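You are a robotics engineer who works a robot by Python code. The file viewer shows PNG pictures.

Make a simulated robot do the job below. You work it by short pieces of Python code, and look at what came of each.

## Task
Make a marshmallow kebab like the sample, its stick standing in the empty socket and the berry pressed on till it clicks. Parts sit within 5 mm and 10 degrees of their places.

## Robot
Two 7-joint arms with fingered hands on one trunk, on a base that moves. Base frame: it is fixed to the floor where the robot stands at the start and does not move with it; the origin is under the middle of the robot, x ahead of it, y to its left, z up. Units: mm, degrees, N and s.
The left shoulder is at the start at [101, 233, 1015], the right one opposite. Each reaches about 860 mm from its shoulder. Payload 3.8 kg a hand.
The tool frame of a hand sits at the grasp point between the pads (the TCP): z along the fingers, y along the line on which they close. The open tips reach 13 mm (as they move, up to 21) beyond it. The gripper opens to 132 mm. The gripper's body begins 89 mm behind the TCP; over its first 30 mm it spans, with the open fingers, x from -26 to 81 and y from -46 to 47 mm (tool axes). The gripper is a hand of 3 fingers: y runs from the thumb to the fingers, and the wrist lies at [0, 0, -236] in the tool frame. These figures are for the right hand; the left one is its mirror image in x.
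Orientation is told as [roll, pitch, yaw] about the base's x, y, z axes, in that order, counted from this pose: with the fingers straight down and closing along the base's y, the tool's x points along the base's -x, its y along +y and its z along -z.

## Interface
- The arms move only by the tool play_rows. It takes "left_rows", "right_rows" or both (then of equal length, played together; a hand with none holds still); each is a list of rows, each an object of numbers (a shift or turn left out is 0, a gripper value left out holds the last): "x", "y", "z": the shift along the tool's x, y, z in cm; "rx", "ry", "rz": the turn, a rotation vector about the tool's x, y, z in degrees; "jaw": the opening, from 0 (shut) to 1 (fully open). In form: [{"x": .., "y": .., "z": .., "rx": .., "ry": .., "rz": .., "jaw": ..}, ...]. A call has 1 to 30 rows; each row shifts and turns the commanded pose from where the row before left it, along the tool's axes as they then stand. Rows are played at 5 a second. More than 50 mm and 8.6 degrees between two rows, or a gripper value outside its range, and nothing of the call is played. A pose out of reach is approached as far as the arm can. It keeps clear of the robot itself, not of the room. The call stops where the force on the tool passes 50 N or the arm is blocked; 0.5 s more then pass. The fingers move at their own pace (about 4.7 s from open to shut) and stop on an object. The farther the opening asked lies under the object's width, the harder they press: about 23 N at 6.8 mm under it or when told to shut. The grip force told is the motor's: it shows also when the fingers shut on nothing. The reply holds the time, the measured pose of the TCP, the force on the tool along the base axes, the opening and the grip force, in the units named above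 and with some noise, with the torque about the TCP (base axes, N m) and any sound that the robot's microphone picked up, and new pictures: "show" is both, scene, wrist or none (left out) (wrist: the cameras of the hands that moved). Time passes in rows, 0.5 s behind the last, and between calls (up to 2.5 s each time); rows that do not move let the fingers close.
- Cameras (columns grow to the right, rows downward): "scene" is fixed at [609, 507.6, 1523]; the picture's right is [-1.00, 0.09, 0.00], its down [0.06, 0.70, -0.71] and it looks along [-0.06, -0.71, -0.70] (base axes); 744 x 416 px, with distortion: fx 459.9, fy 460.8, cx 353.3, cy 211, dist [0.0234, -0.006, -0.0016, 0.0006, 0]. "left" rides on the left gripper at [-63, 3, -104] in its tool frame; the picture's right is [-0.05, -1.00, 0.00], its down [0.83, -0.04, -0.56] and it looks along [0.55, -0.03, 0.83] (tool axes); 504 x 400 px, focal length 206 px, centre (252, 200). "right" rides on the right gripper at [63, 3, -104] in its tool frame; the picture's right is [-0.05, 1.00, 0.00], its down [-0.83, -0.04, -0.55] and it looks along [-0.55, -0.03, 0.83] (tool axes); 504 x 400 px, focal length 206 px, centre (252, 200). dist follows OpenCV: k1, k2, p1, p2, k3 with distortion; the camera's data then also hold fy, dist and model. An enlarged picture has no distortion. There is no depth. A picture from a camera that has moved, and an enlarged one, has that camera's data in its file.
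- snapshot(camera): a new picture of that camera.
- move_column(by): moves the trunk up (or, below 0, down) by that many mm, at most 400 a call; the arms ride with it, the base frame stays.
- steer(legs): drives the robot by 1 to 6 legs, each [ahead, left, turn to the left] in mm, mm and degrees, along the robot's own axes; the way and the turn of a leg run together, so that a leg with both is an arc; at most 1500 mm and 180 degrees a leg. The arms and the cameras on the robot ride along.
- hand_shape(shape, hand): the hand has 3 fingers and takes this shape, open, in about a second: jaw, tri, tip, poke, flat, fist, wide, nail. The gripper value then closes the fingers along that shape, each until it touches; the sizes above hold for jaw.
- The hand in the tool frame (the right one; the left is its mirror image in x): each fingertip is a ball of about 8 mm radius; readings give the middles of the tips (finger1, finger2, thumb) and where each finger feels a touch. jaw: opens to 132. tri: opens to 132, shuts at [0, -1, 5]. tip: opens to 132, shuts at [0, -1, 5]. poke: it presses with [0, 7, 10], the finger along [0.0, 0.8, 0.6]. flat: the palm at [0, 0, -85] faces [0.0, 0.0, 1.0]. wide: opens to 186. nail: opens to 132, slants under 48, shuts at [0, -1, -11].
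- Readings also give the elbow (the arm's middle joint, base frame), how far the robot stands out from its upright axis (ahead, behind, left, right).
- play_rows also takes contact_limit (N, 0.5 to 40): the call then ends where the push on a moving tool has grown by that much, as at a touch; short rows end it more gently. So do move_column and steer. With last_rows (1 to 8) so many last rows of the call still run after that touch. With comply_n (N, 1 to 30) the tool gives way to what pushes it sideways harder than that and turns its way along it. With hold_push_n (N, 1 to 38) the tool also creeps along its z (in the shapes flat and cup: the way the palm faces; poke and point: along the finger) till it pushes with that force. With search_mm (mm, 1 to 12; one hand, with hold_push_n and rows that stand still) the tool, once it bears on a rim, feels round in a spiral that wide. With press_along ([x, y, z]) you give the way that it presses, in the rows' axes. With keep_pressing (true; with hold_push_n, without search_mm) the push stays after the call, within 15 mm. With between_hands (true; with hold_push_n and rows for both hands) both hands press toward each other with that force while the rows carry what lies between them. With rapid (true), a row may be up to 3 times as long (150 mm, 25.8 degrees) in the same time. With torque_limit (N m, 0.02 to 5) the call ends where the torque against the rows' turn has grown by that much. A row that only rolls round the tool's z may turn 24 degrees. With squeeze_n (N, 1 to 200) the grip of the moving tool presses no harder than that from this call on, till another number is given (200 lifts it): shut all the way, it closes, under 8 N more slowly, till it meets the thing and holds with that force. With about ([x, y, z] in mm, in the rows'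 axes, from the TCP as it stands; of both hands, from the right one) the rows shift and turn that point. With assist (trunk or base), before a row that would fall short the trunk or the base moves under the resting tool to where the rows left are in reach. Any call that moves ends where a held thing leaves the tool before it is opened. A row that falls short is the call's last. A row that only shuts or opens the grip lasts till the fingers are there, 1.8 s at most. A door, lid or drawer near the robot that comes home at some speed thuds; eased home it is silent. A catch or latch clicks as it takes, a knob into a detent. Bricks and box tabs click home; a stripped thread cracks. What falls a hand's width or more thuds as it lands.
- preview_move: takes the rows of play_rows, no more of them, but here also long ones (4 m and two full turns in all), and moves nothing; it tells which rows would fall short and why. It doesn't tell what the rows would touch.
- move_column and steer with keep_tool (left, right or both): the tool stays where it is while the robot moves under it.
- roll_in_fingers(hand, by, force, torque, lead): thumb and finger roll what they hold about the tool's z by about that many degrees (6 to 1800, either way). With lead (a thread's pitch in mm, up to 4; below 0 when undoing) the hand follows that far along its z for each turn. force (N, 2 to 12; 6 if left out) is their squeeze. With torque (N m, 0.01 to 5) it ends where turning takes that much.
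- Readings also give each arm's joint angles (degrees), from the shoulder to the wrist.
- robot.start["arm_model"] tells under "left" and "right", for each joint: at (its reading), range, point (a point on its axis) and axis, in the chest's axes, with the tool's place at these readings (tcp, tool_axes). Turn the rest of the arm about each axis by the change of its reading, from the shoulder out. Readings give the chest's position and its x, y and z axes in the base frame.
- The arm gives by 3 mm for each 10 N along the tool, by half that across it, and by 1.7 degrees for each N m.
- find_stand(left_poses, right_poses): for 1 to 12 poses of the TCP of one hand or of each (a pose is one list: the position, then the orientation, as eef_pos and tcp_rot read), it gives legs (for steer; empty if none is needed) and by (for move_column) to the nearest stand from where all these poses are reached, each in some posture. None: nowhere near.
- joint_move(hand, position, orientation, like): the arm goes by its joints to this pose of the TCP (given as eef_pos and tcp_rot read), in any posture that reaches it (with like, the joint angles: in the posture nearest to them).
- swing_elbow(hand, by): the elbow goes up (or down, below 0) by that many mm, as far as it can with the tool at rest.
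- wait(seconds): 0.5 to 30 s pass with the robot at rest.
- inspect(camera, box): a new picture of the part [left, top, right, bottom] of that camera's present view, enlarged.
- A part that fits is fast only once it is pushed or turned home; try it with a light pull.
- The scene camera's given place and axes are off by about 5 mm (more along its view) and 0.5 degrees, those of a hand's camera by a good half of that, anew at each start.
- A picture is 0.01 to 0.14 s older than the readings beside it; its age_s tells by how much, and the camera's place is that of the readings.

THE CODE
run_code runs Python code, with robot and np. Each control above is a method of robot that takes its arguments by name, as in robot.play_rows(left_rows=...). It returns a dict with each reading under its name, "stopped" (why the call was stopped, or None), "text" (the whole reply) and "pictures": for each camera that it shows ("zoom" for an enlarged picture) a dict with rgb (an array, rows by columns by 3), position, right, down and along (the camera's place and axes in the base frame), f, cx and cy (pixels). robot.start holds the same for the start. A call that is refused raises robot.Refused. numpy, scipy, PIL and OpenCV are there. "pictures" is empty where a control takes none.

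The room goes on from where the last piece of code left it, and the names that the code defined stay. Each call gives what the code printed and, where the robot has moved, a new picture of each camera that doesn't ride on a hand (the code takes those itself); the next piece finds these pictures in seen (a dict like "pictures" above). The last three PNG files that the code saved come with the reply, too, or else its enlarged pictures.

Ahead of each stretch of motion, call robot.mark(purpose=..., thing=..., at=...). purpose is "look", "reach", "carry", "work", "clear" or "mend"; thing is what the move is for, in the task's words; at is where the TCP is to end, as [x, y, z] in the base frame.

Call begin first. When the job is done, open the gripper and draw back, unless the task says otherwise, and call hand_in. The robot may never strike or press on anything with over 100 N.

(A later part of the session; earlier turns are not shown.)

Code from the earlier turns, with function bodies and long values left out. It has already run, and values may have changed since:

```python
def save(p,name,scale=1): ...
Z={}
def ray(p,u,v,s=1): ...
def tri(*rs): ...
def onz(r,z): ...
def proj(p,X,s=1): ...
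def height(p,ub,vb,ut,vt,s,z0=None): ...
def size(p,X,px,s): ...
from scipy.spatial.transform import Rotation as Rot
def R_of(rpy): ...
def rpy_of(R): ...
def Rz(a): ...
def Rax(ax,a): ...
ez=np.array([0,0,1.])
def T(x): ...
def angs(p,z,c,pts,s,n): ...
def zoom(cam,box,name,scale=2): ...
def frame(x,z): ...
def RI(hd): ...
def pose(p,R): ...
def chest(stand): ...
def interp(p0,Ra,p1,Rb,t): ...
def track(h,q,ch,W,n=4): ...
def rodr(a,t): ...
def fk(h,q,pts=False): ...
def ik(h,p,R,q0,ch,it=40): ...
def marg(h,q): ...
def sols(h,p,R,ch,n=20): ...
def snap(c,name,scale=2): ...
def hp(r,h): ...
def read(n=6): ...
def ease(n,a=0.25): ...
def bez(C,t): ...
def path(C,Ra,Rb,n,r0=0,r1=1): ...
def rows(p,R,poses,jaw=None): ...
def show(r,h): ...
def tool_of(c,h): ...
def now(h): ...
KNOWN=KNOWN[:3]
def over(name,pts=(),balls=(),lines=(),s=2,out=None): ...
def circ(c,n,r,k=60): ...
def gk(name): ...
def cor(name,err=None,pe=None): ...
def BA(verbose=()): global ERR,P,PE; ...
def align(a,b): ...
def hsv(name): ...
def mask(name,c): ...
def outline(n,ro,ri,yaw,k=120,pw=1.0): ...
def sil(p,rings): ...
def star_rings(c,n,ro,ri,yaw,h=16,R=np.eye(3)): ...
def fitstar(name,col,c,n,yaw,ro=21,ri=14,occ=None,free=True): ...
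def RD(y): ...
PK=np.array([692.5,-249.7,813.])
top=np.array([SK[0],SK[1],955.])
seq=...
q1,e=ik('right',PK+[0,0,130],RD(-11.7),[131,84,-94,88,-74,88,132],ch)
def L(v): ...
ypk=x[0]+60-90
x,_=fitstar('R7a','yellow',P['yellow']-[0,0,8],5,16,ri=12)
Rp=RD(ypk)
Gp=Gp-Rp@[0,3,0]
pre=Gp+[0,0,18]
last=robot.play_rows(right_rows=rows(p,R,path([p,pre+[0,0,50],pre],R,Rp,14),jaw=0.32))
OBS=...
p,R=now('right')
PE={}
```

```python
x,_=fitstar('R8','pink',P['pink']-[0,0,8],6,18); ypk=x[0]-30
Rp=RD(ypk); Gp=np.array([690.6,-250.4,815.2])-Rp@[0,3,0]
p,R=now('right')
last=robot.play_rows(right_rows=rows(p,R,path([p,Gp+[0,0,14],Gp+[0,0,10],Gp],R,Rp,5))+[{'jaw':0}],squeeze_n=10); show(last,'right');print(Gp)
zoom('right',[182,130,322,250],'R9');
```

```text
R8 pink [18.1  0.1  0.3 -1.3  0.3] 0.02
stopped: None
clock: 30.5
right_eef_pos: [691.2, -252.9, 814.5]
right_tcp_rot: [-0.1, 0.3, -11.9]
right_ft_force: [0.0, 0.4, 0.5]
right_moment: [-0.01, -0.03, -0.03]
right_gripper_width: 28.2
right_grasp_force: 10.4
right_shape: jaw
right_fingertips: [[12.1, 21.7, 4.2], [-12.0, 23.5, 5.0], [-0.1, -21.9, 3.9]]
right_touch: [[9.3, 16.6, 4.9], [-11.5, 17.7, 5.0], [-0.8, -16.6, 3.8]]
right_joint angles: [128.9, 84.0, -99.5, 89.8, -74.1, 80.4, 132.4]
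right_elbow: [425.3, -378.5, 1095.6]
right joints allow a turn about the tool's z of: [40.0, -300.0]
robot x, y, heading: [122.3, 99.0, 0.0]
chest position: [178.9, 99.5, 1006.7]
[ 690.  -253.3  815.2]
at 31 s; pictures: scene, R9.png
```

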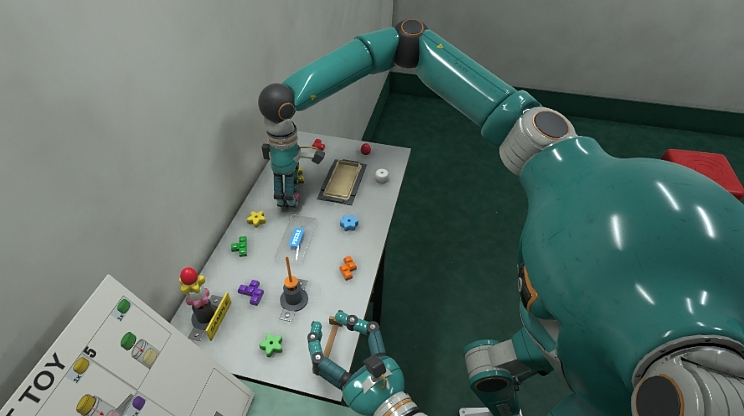

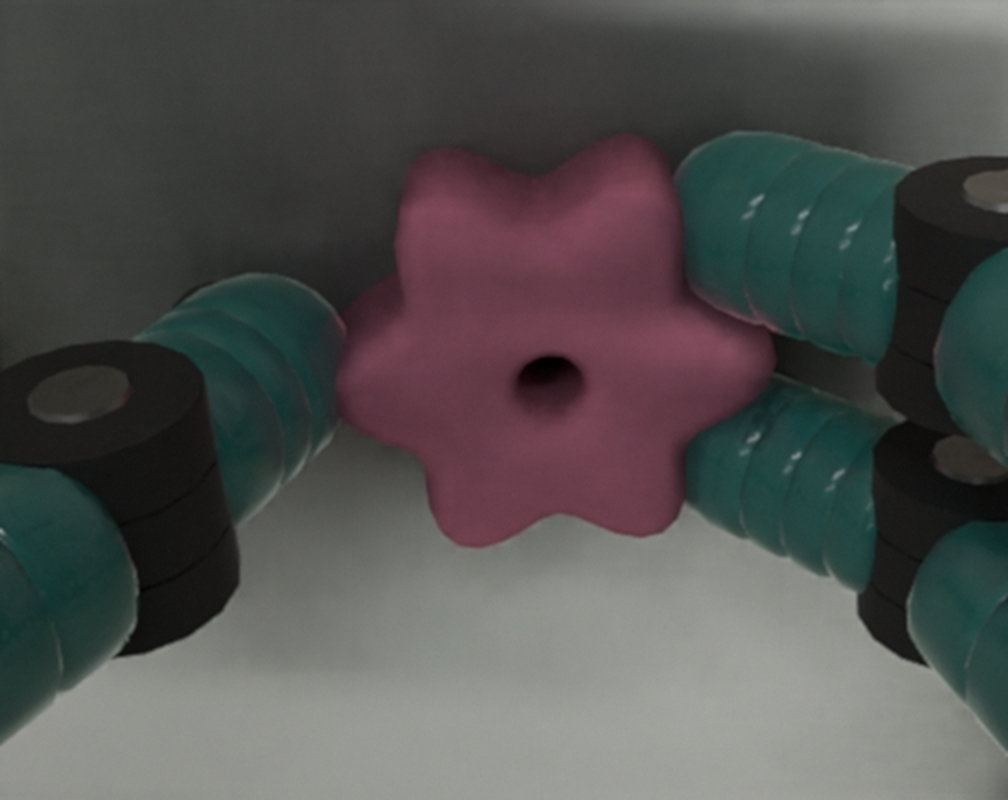

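```python
TIP=P['tip7'].copy()
p,R=now('right'); hole=onz(ray(cor('R9',None,{}),550,384,2),816.7); hl=R.T@(hole-p); print(hl)
x,_=fitstar('R9','pink',hole-[0,0,8],6,18,ro=19.7,ri=14.3,free=False)
R2=Rz(30.5-x[0])@R; tgt=TIP+[0,0,16+7]-R2@hl
ps=path([p,p+[0,0,140],tgt+[0,-70,35],tgt],R,R2,15,0.1,0.9); print(np.array([a for a,b in ps]))
robot.mark(purpose='carry',thing='pink marshmallow',at=L(tgt-[0,0,76]))
last=robot.play_rows(right_rows=rows(p,R,ps)); show(last,'right');print(tgt)
zoom('right',[182,130,322,250],'R10');zoom('left',[212,50,296,117],'L10');zoom('scene',[250,215,330,285],'S10');
```

```text
[ 0.2  4.4 -1.1]
R9 pink [19.4  0.1  0.6 -0.5  0.4] 0.045
[[ 690.4 -251.   823.6]
 [ 690.4 -249.1  840. ]
 [ 690.2 -242.7  863. ]
 [ 689.7 -228.8  889.1]
 [ 689.1 -209.5  911.1]
 [ 688.4 -186.   928.9]
 [ 687.6 -159.4  942.9]
 [ 686.8 -130.8  953.2]
 [ 686.1 -101.3  959.9]
 [ 685.4  -72.   963.2]
 [ 684.8  -43.9  963.2]
 [ 684.3  -18.3  960.2]
 [ 684.1   -1.   955.9]
 [ 684.     8.9  952.2]
 [ 684.    13.1  950.2]]
stopped: None
clock: 34.0
right_eef_pos: [683.7, 12.7, 949.0]
right_tcp_rot: [-0.1, 0.6, -1.1]
right_ft_force: [-0.4, 0.6, 0.7]
right_moment: [-0.01, 0.02, 0.0]
right_gripper_width: 27.4
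right_grasp_force: 10.0
right_shape: jaw
right_fingertips: [[12.1, 21.7, 4.2], [-12.0, 23.5, 5.0], [-0.1, -21.9, 3.9]]
right_touch: [[9.8, 16.1, 4.4], [-11.3, 16.8, 5.1], [-1.4, -16.2, 4.8]]
right_joint angles: [144.6, 53.0, -91.0, 80.6, -64.3, 93.6, 148.5]
right_elbow: [504.8, -220.5, 1157.8]
right joints allow a turn about the tool's z of: [40.0, -320.0]
robot x, y, heading: [122.3, 99.0, 0.0]
chest position: [179.0, 99.5, 1006.5]
[684.   13.1 950.2]
at 34 s; pictures: scene, R10.png, L10.png, S10.png
```

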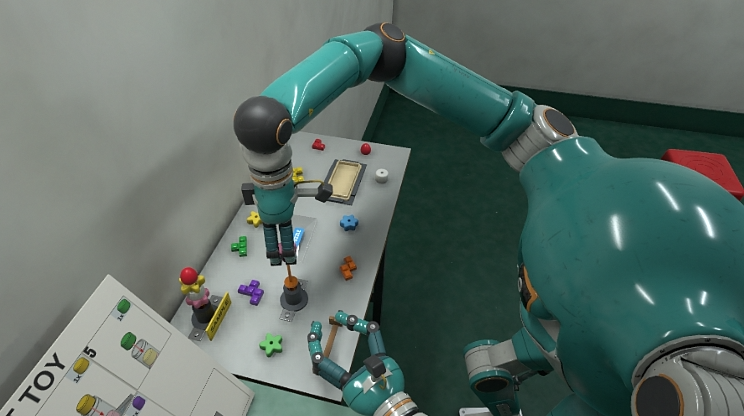

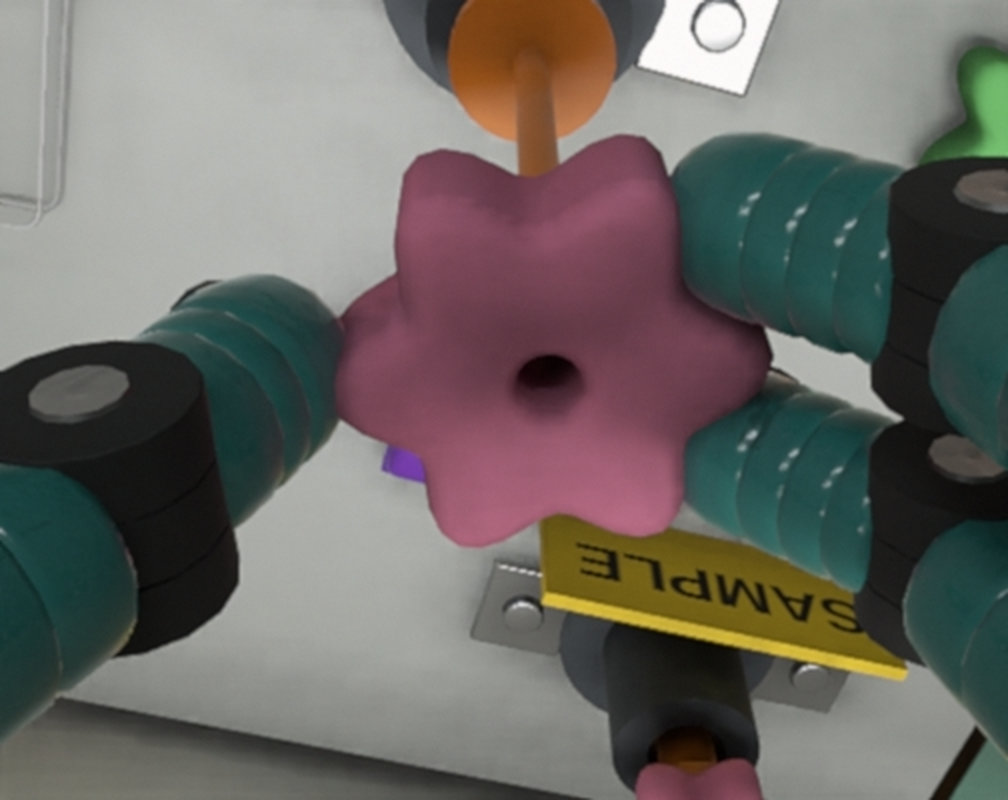

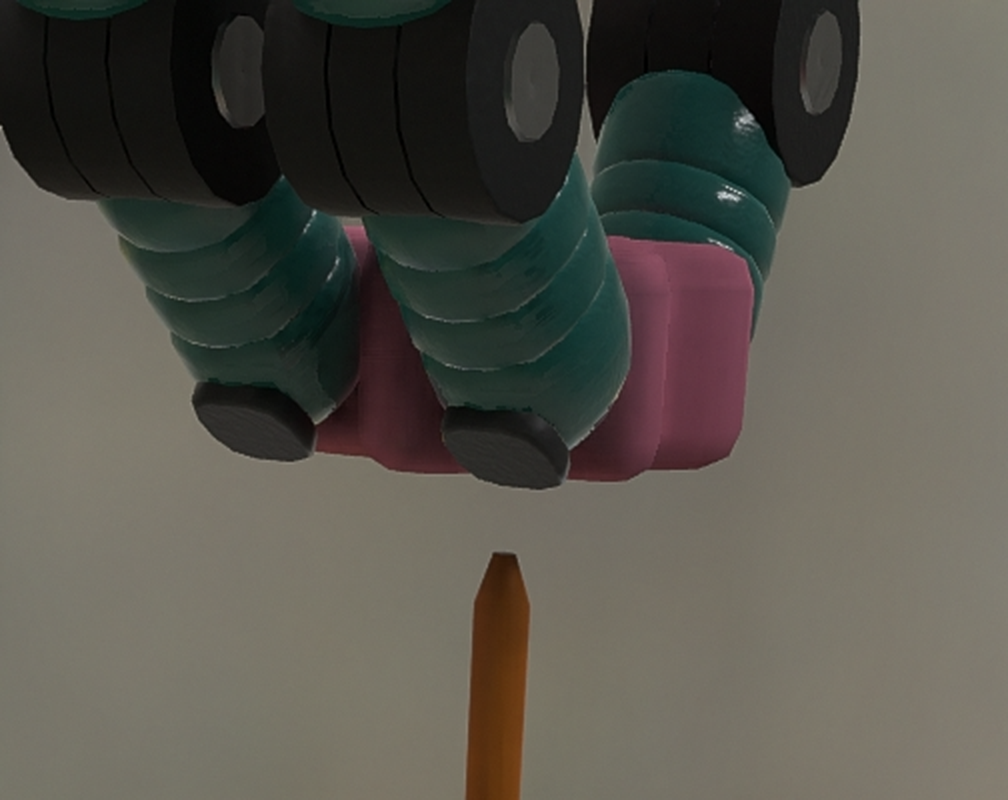

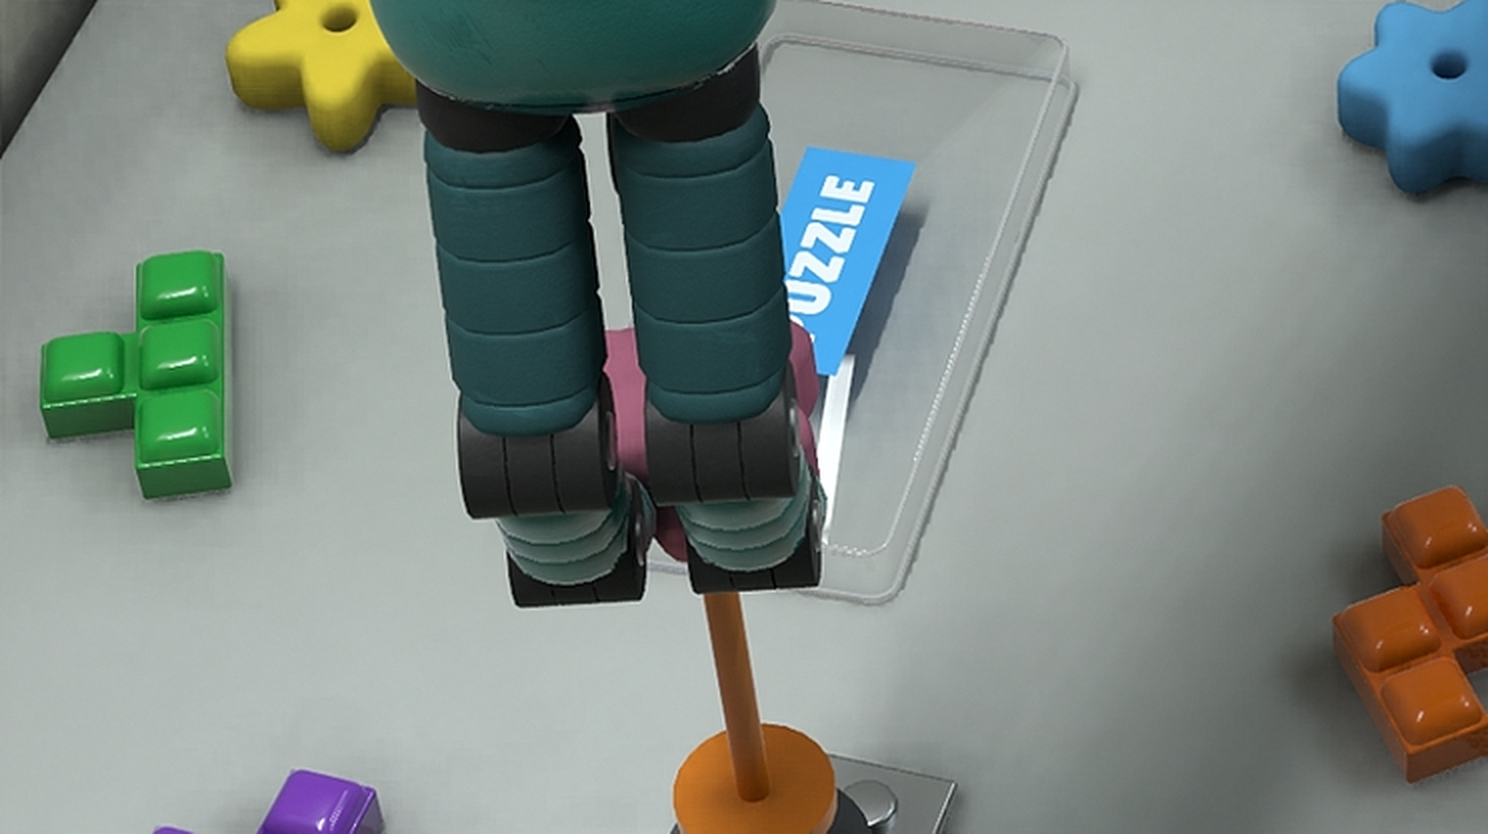

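```python
def shiftcam(name,X,uv,s=2):
    # pin one camera pose so a known point lands on its observed pixel
    g=gk(name); PE[g]=PE.get(g,np.zeros(6)).copy(); c=cor(name); d=(np.array(X)-c['position'])@c['along']
    e=(proj(c,X,s)-uv)/s/c['f']*d; PE[g][:2]+=e; print('pin',name,e)
print(gk('L10'),gk('L7'))
if gk('L10') not in PE: PE[gk('L10')]=PE[gk('L7')].copy()
shiftcam('L10',TIP,(506,553)); shiftcam('R10',P['ct7'],(532,63))
print('bolt2',proj(cor('R10'),P['bolt2'],2),'bolts1',proj(cor('R10'),P['bolts1'],2))
print(tri((TIP,ez),ray(cor('L10'),510,233,2)),tri((TIP,ez),ray(cor('L10'),510,465,2)))
hole=onz(ray(cor('R10'),549,383,2),950.6);print(hole,hole-TIP,now('right')[0])
x,rg_=fitstar('R10','pink',hole-[0,0,8],6,30,ro=19.7,ri=14.3,free=False)
rg_=star_rings(hole-[0,0,8],6,19.7,14.3,x[0])
for n in['L10','S10','R10']: over(n,[hole,hole-[0,0,16],TIP],[],[rg_[4],rg_[20],np.array([TIP+[0,0,22],P['ct7']])])
```

```text
('left', np.float64(570.5), np.float64(223.3), np.float64(949.3)) ('left', np.float64(570.5), np.float64(223.3), np.float64(949.3))
pin L10 [-0.  -0.2]
pin R10 [0.1 0.1]
bolt2 [718.1  26.9] bolts1 [521.1 617.2]
(array([684.3,  17.7, 951.7]), [0.4, 0.4]) (array([683.9,  17.5, 935. ]), [0.0, 0.0])
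[684.3  17.  950.6] [ 0.4 -0.4 22.3] [684.3  12.7 949.7]
R10 pink [30.7  0.2  0.7 -0.8  0.4] 0.051
at 34 s; pictures: L10_o.png, S10_o.png, R10_o.png
```

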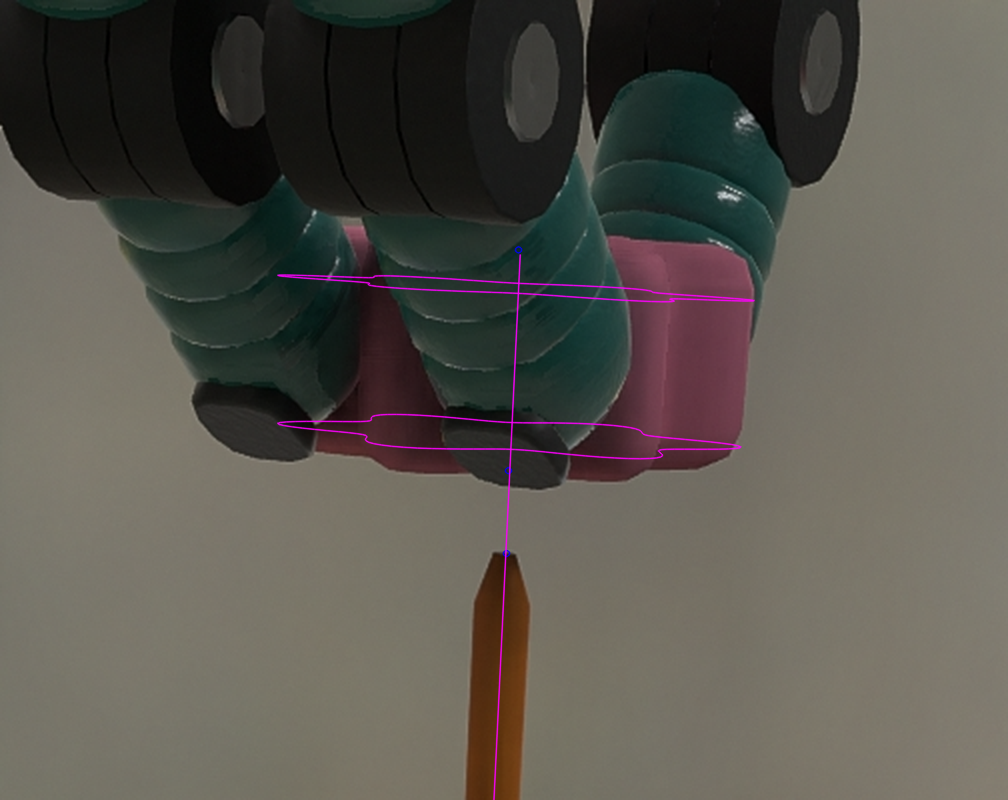

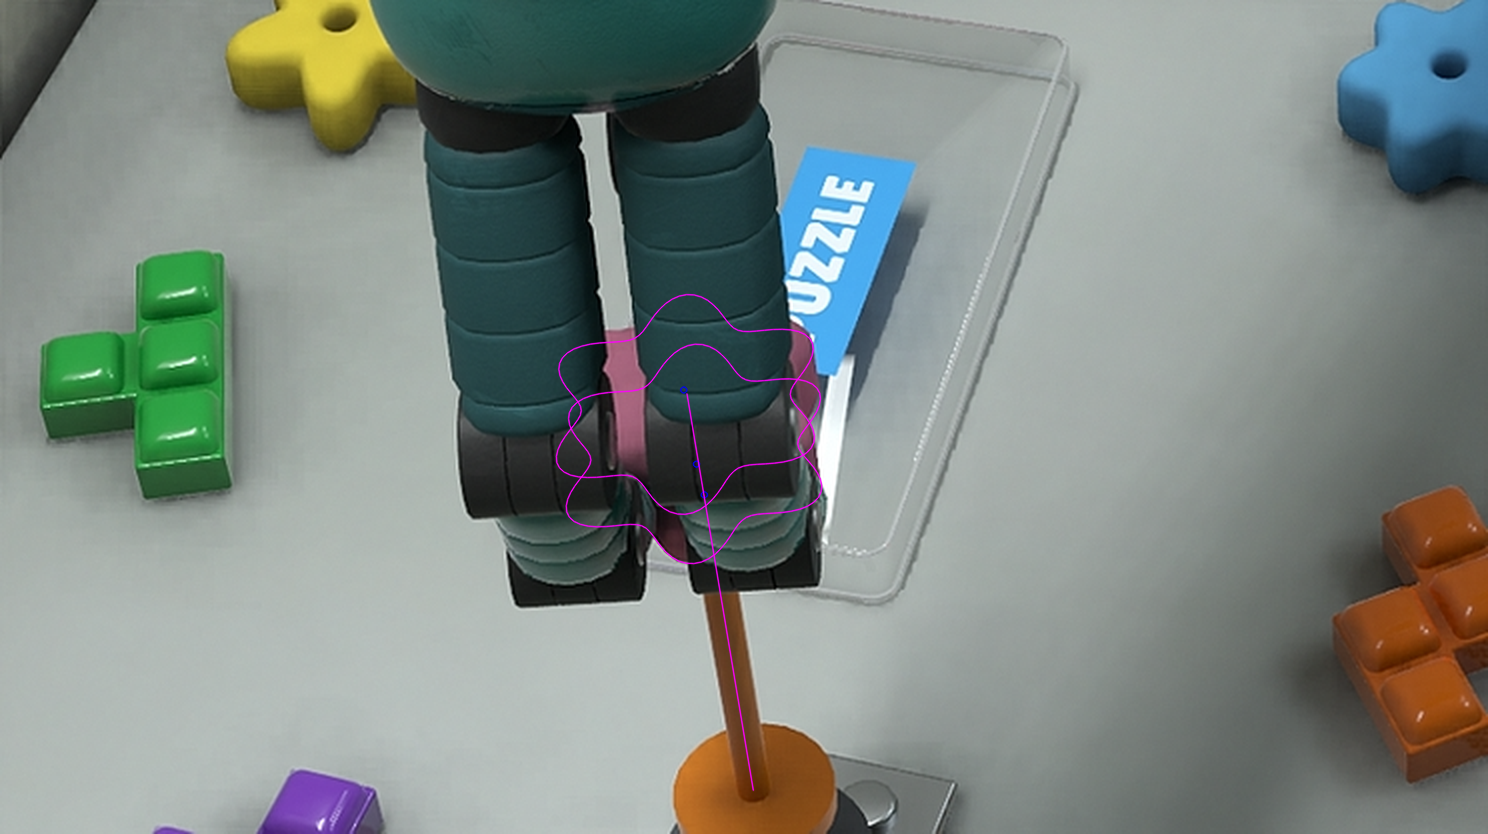

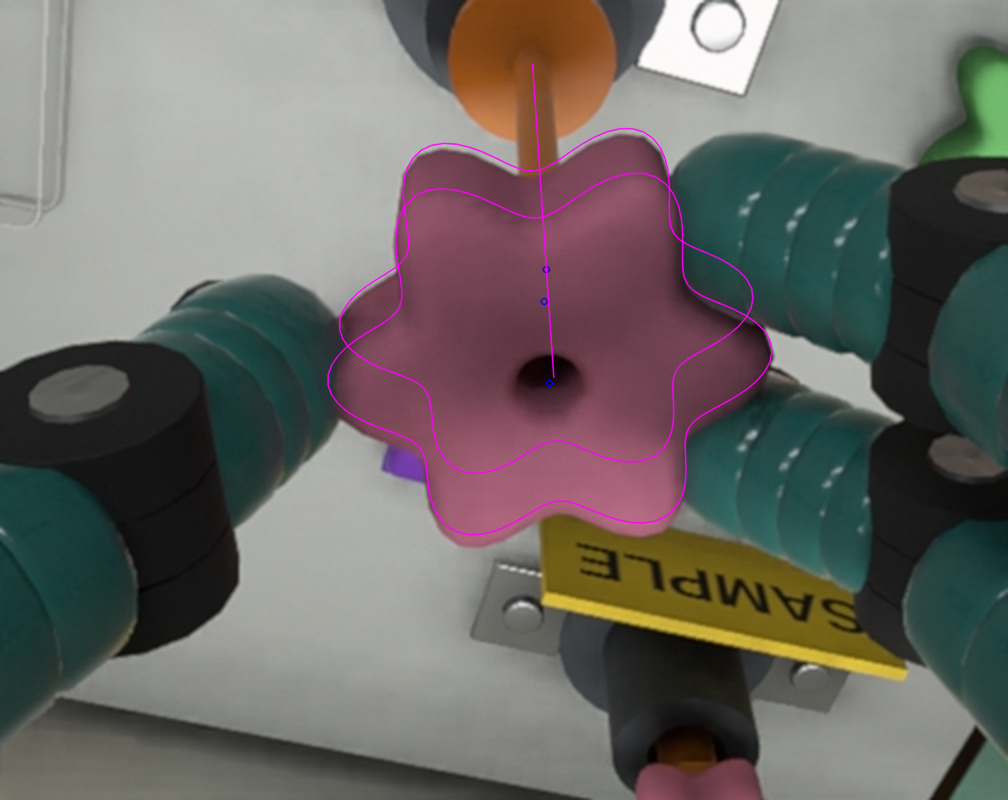

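```python
def down(h,dxy,dzs,**kw):
    p,R=now(h); return robot.play_rows(**{h+'_rows':rows(p,R,[(p+[dxy[0],dxy[1],-z],R) for z in dzs])},**kw)
last=down('right',(-0.3,0.4),[3,6,9,12,16,21,26,31,36,41,46,51,56,61,66,70,73,75,76.5,77.5],contact_limit=4); show(last,'right')
zoom('left',[202,80,302,190],'L11');
```

```text
stopped: None
clock: 38.1
right_eef_pos: [683.2, 11.2, 873.9]
right_tcp_rot: [0.0, 0.5, -1.1]
right_ft_force: [0.2, -0.1, 1.3]
right_moment: [-0.02, 0.02, 0.01]
right_gripper_width: 27.4
right_grasp_force: 10.2
right_shape: jaw
right_fingertips: [[12.1, 21.7, 4.2], [-12.0, 23.5, 5.0], [-0.1, -21.9, 3.9]]
right_touch: [[11.3, 16.6, 5.0], [-10.6, 16.4, 5.1], [-1.6, -16.5, 4.3]]
right_joint angles: [138.0, 53.8, -92.9, 87.3, -69.0, 85.3, 151.6]
right_elbow: [517.3, -233.7, 1125.3]
right joints allow a turn about the tool's z of: [20.0, -320.0]
robot x, y, heading: [122.3, 99.0, 0.0]
chest position: [178.9, 99.5, 1006.5]
at 38 s; pictures: scene, L11.png
```

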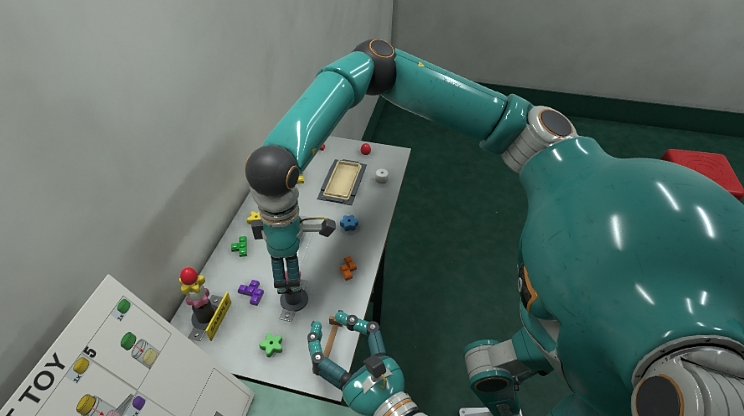

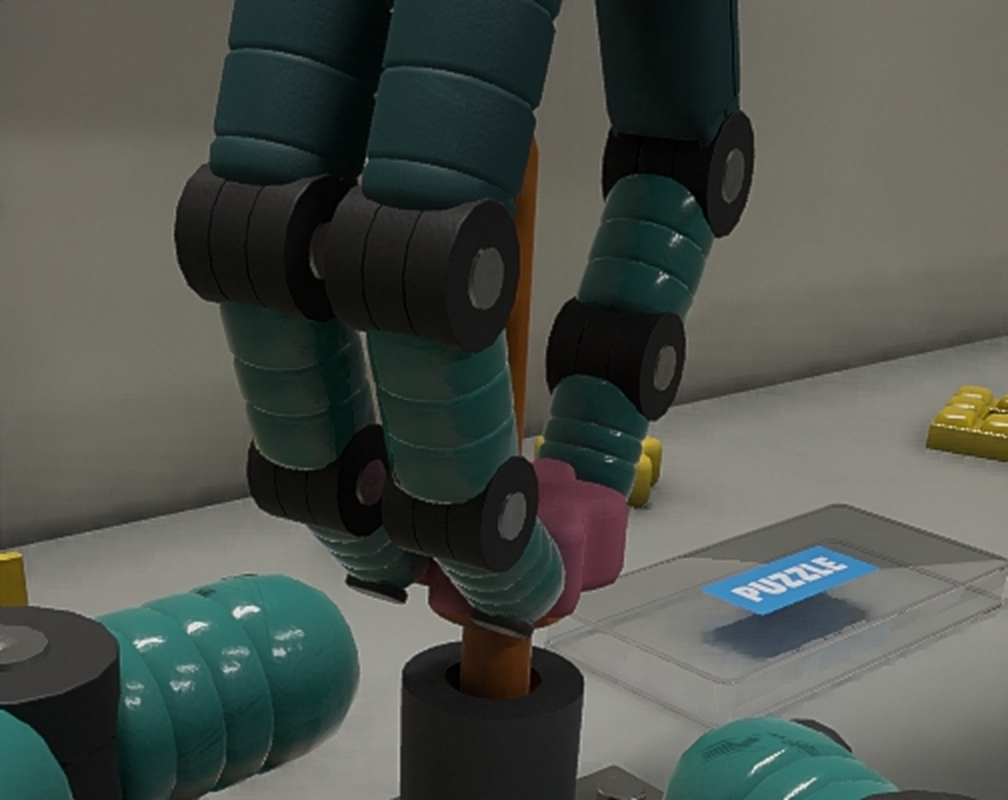

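```python
def poly(W,Ra,Rb,n,rad=40,r0=0.15,r1=0.85,a=0.3):
    W=[np.array(w,float) for w in W]; pts=[W[0]]
    for i in range(1,len(W)-1):
        u=W[i-1]-W[i];v=W[i+1]-W[i]; ru,rv=(rad[i-1] if isinstance(rad,list) else (rad,rad))
        A=W[i]+u/np.linalg.norm(u)*ru;B=W[i]+v/np.linalg.norm(v)*rv
        pts+=[bez([A,W[i],B],t) for t in np.linspace(0,1,20)]
    pts=np.array(pts+[W[-1]]); s=np.r_[0,np.cumsum(np.linalg.norm(np.diff(pts,axis=0),axis=1))]; s/=s[-1]
    rv=Rot.from_matrix(Ra.T@Rb).as_rotvec()
    return [(np.array([np.interp(t,s,pts[:,k]) for k in range(3)]),Ra@Rot.from_rotvec(rv*np.clip((t-r0)/(r1-r0),0,1)).as_matrix()) for t in ease(n,a)]
p,R=now('right'); Rw=RD(0); Gw=np.array([*P['white'][:2],818.5])-Rw@[0,2,0]; pre=Gw+[0,0,26]
ps=poly([p,[p[0],p[1],985],pre+[0,0,50],pre],R,Rw,20,[(40,80),(100,45)])
print(np.array([a for a,b in ps]))
pv=robot.preview_move(right_rows=rows(p,R,ps+[(Gw,Rw),(Gw+[0,0,90],Rw),(top,Rw)]))['text'];print(pv); assert pv.startswith('every')
robot.mark(purpose='clear',thing='pink marshmallow',at=L(p))
last=robot.play_rows(right_rows=[{'jaw':0.33}])
robot.mark(purpose='reach',thing='white marshmallow',at=L(Gw))
last=robot.play_rows(right_rows=rows(p,R,ps)); show(last,'right');print(pre)
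zoom('right',[182,120,322,240],'R12');zoom('left',[202,80,302,190],'L12');zoom('scene',[255,245,330,305],'S12');
```

```text
[[ 682.8   11.4  878.9]
 [ 682.8   11.4  890.5]
 [ 682.8   11.4  907.6]
 [ 682.8   11.4  930.3]
 [ 681.2    9.   958.1]
 [ 665.7  -14.7  972.1]
 [ 647.7  -42.3  969.1]
 [ 630.   -69.4  961.7]
 [ 612.4  -96.4  953.9]
 [ 594.8 -123.4  946.1]
 [ 577.1 -150.4  938.3]
 [ 559.5 -177.4  930.5]
 [ 541.9 -204.4  922.7]
 [ 524.3 -231.4  914.6]
 [ 507.1 -257.7  904.2]
 [ 493.4 -278.7  891.4]
 [ 484.  -293.1  876.7]
 [ 479.3 -300.2  862. ]
 [ 478.2 -301.9  850.6]
 [ 478.2 -301.9  844.5]]
every row is in reach
right fingertips at the last pose, as now bent (base frame): [[672.0, 41.0, 948.0], [696.0, 42.0, 948.0], [684.0, -3.0, 950.0]]
stopped: None
clock: 43.8
right_eef_pos: [482.9, -302.0, 844.2]
right_tcp_rot: [-0.1, -0.1, 0.2]
right_ft_force: [-0.1, -0.2, 0.1]
right_moment: [-0.01, 0.03, 0.01]
right_gripper_width: 42.7
right_grasp_force: 0.0
right_shape: jaw
right_fingertips: [[11.5, 30.1, 6.1], [-11.8, 29.9, 4.8], [-0.2, -30.8, 4.7]]
right_joint angles: [138.7, 123.0, -100.3, 130.6, -77.3, 89.7, 125.0]
right_elbow: [221.7, -450.4, 1075.1]
right joints allow a turn about the tool's z of: [40.0, -290.0]
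robot x, y, heading: [122.3, 99.0, 0.0]
chest position: [179.0, 99.5, 1006.3]
[ 478.2 -301.9  844.5]
at 44 s; pictures: scene, R12.png, L12.png, S12.png
```

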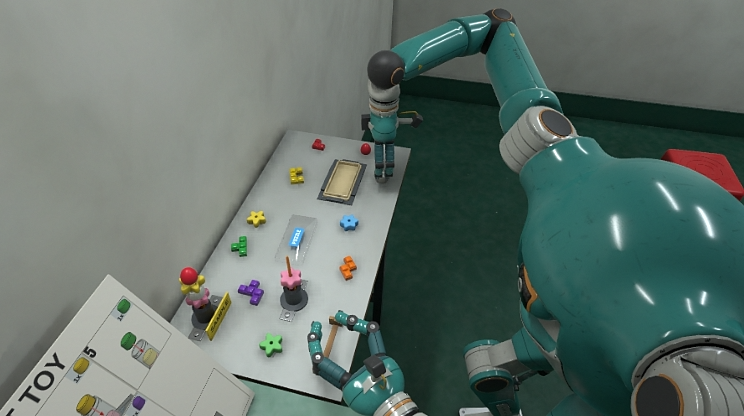

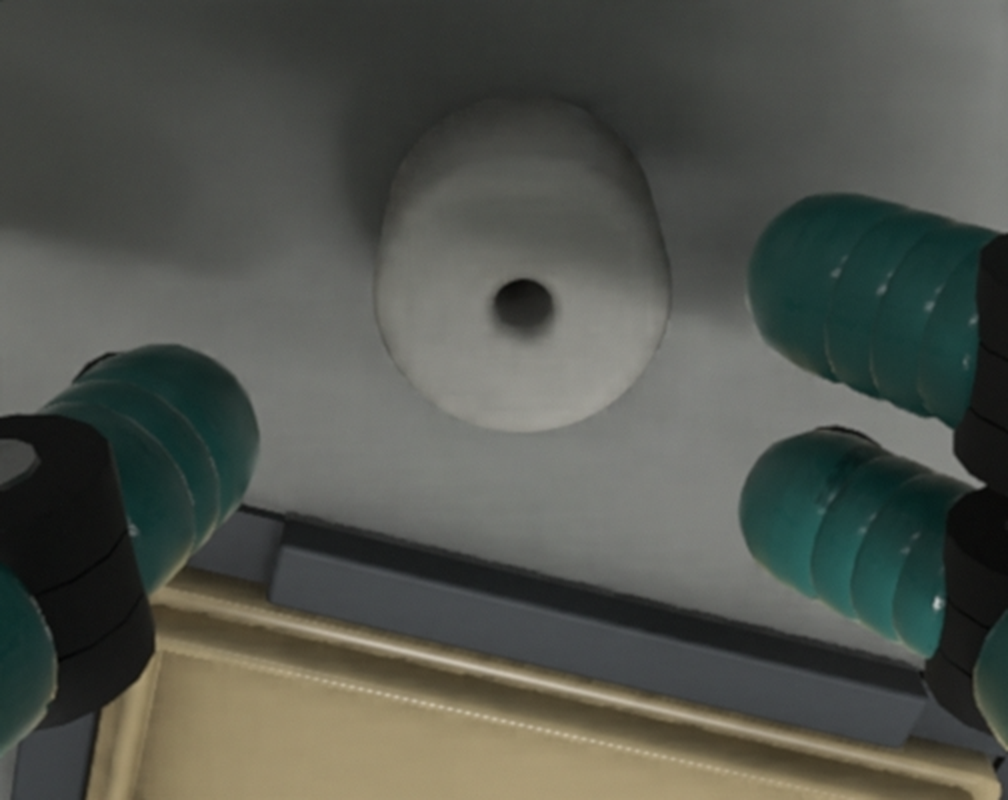

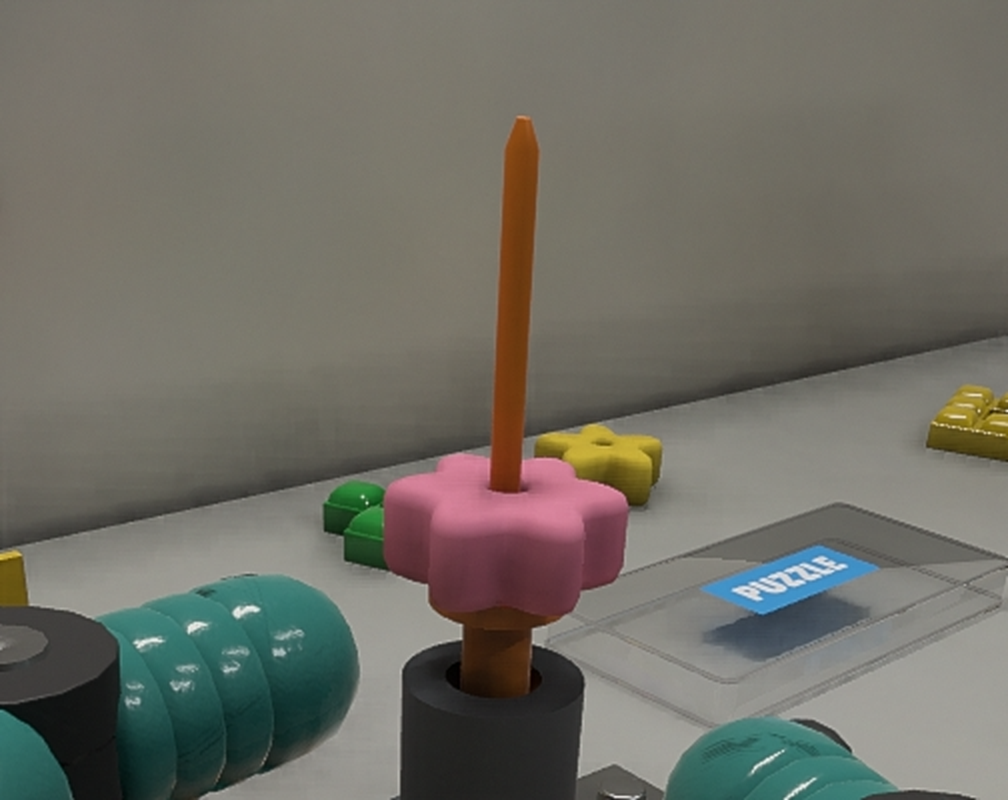

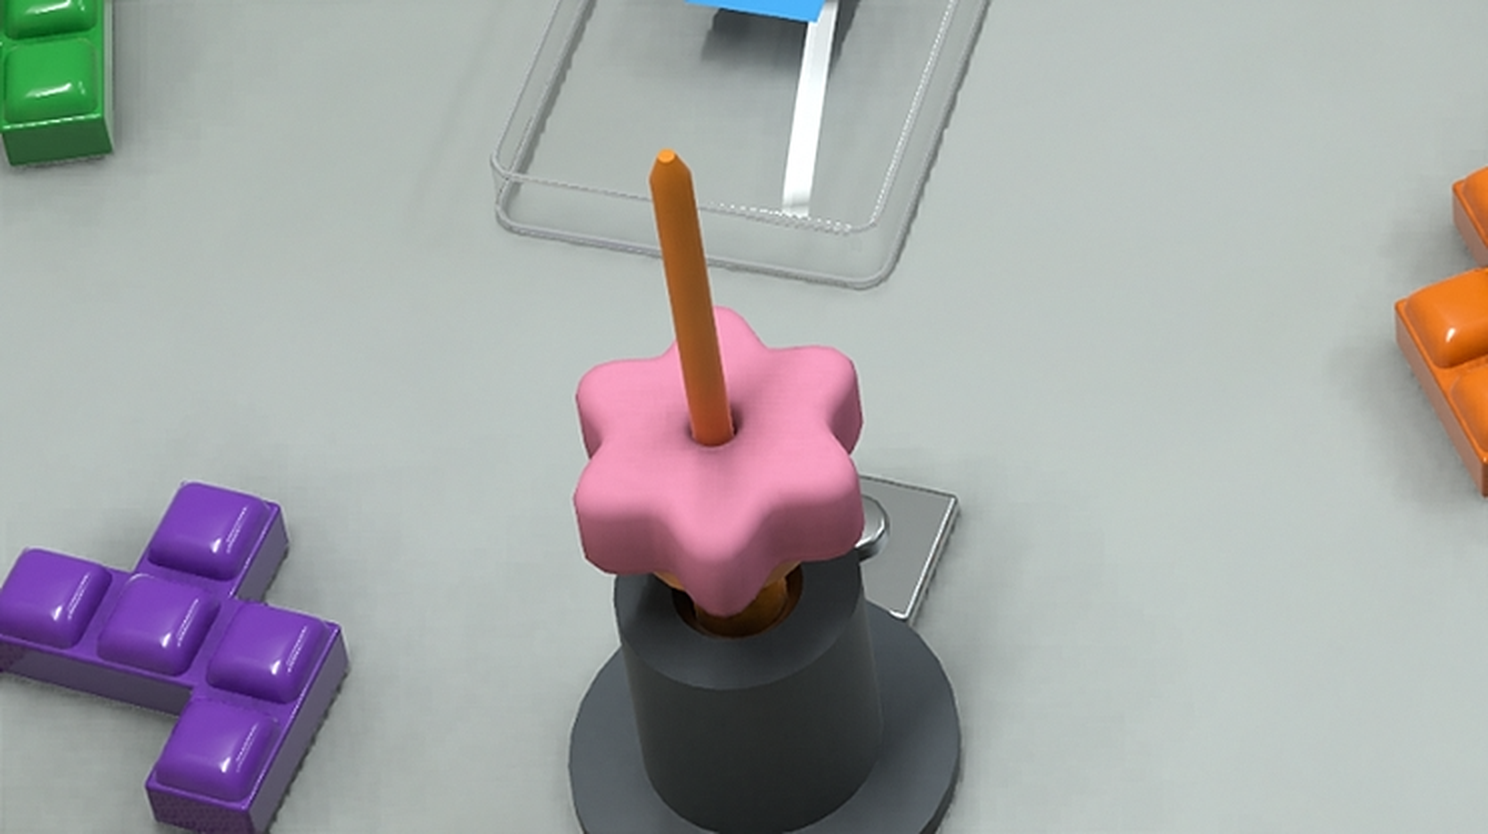

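```python
p,R=now('right');print(p,rpy_of(R))
w=onz(ray(cor('R12'),524,309,2),825);print(w,R.T@(w-p), tri(ray(cor('R12'),524,309,2),ray(cor('be'),849,567,2)))
LK=gk('L7')
def lfix(n):
    if gk(n) not in PE: print('left pose differs',gk(n)); Z[n].update({k:Z['L7'][k] for k in('position','right','down','along')})
lfix('L12')
TIP,e=tri(ray(cor('L12'),524,117,2),ray(cor('S12'),667,156,2));print(TIP,e)
fitstar('S12','pink',[684,17.5,866.6],6,30,ro=19.7,ri=14.3);
print(robot.preview_move(right_rows=rows(p,R,[(Gw+[0,0,20],Rw),(Gw,Rw)]))['text'])
```

```text
[ 481.6 -303.8  844.5] [ 0.1 -0.3  0.2]
[ 477.4 -301.2  825. ] [ 4.3  2.6 19.5] (array([ 478. , -301.1,  823.4]), [0.1, 0.1])
left pose differs ('left', np.float64(570.5), np.float64(223.4), np.float64(949.3))
[683.4  17.1 928.6] [0.0, 0.0]
S12 pink [30.3  0.8  1.   0.  -0.5] 0.106
every row is in reach
right fingertips at the last pose, as now bent (base frame): [[465.0, -271.0, 812.0], [489.0, -271.0, 813.0], [477.0, -332.0, 814.0]]
at 44 s; pictures: scene
```

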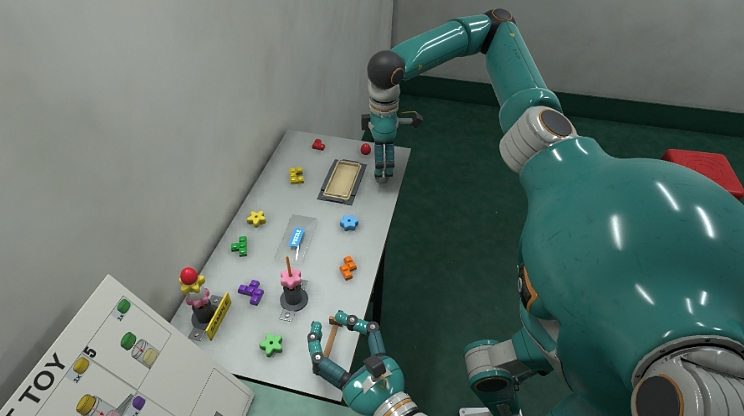

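```python
Gw=np.array([477.7,-301.2,818.0])-Rw@[0,2,0]
last=robot.play_rows(right_rows=rows(p,R,path([p,Gw+[0,0,22],Gw+[0,0,14],Gw],R,Rw,5))+[{'jaw':0}],squeeze_n=10); show(last,'right');print(Gw)
zoom('right',[182,130,322,250],'R13');
```

```text
stopped: None
clock: 46.7
right_eef_pos: [478.0, -302.4, 816.6]
right_tcp_rot: [-0.4, 0.3, 0.2]
right_ft_force: [0.4, -0.5, -1.1]
right_moment: [0.01, -0.01, -0.02]
right_gripper_width: 22.3
right_grasp_force: 9.8
right_shape: jaw
right_fingertips: [[12.2, 17.3, 5.3], [-11.7, 20.1, 5.1], [0.0, -20.1, 4.6]]
right_touch: [[8.5, 12.9, 4.8], [-7.8, 15.4, 4.3], [-0.1, -13.0, 4.3]]
right_joint angles: [135.2, 123.1, -102.8, 132.3, -80.5, 85.0, 125.5]
right_elbow: [219.2, -451.2, 1076.9]
right joints allow a turn about the tool's z of: [40.0, -290.0]
robot x, y, heading: [122.3, 99.0, 0.0]
chest position: [179.0, 99.5, 1006.3]
[ 477.7 -303.2  818. ]
at 47 s; pictures: scene, R13.png
```

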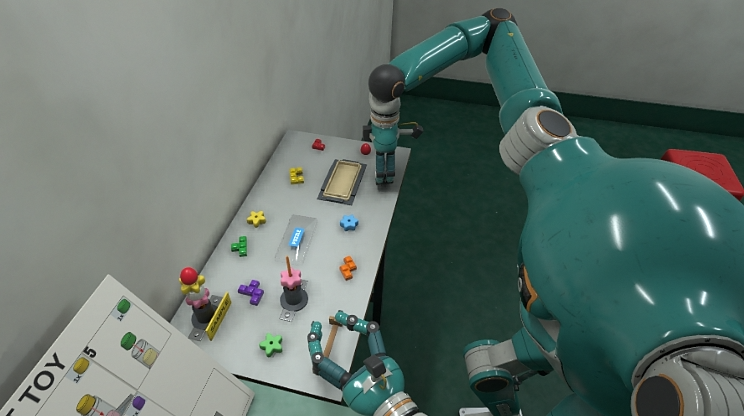

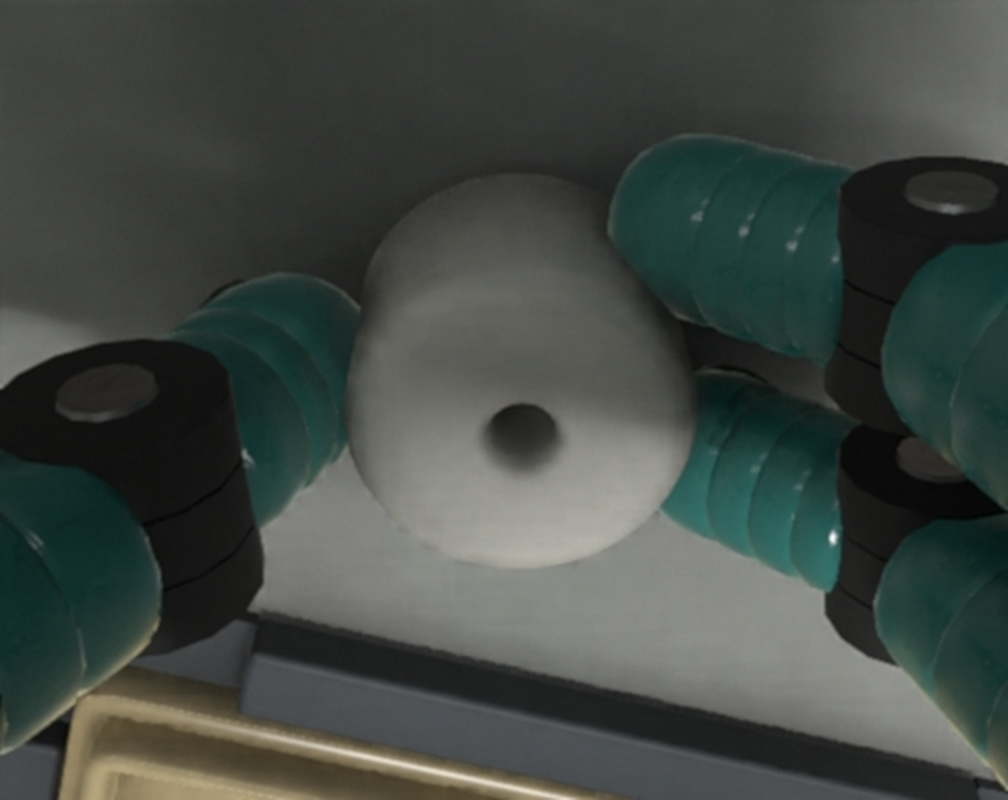

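```python
p,R=now('right'); hole=onz(ray(cor('R13'),523,439,2),824.5); hl=R.T@(hole-p); print(hl,p,rpy_of(R))
R2=R; tgt=TIP+[0,0,24+7]-R2@hl
ps=poly([p,p+[0,0,90],tgt+[-25,-38,14],tgt],R,R2,17,[(55,80),(60,35)])
print(np.array([a for a,b in ps])[::2])
pv=robot.preview_move(right_rows=rows(p,R,ps))['text'];print(pv); assert pv.startswith('every')
robot.mark(purpose='carry',thing='white marshmallow',at=L(tgt-[0,0,60]))
last=robot.play_rows(right_rows=rows(p,R,ps)); show(last,'right');print(tgt)
zoom('right',[182,125,322,245],'R14');zoom('left',[212,50,296,117],'L14');zoom('scene',[250,215,330,285],'S14');
```

```text
[-1.5  1.8 -7.1] [ 477.  -303.   817.4] [-0.2  0.1  0.1]
[[ 477.  -303.   824.3]
 [ 477.2 -302.7  859. ]
 [ 495.9 -273.6  907.4]
 [ 532.5 -216.7  925.6]
 [ 569.9 -158.3  937.9]
 [ 607.4 -100.   950.2]
 [ 644.7  -42.   960.6]
 [ 670.9   -1.5  958.2]
 [ 681.9   15.2  952.4]]
every row is in reach
right fingertips at the last pose, as now bent (base frame): [[669.0, 35.0, 947.0], [693.0, 37.0, 947.0], [682.0, -3.0, 948.0]]
stopped: None
clock: 50.6
right_eef_pos: [681.5, 17.4, 951.7]
right_tcp_rot: [-0.4, 0.3, 0.1]
right_ft_force: [0.2, 0.2, -0.9]
right_moment: [0.01, 0.0, 0.0]
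right_gripper_width: 22.0
right_grasp_force: 10.0
right_shape: jaw
right_fingertips: [[12.2, 17.3, 5.3], [-11.7, 20.1, 5.1], [0.0, -20.1, 4.6]]
right_touch: [[7.8, 12.2, 5.4], [-8.3, 15.5, 5.7], [-0.3, -12.5, 4.2]]
right_joint angles: [144.8, 52.6, -90.4, 80.8, -64.6, 94.1, 148.1]
right_elbow: [504.8, -217.7, 1160.1]
right joints allow a turn about the tool's z of: [40.0, -320.0]
robot x, y, heading: [122.3, 99.0, 0.0]
chest position: [179.1, 99.5, 1006.0]
[681.9  15.2 952.4]
at 51 s; pictures: scene, R14.png, L14.png, S14.png
```

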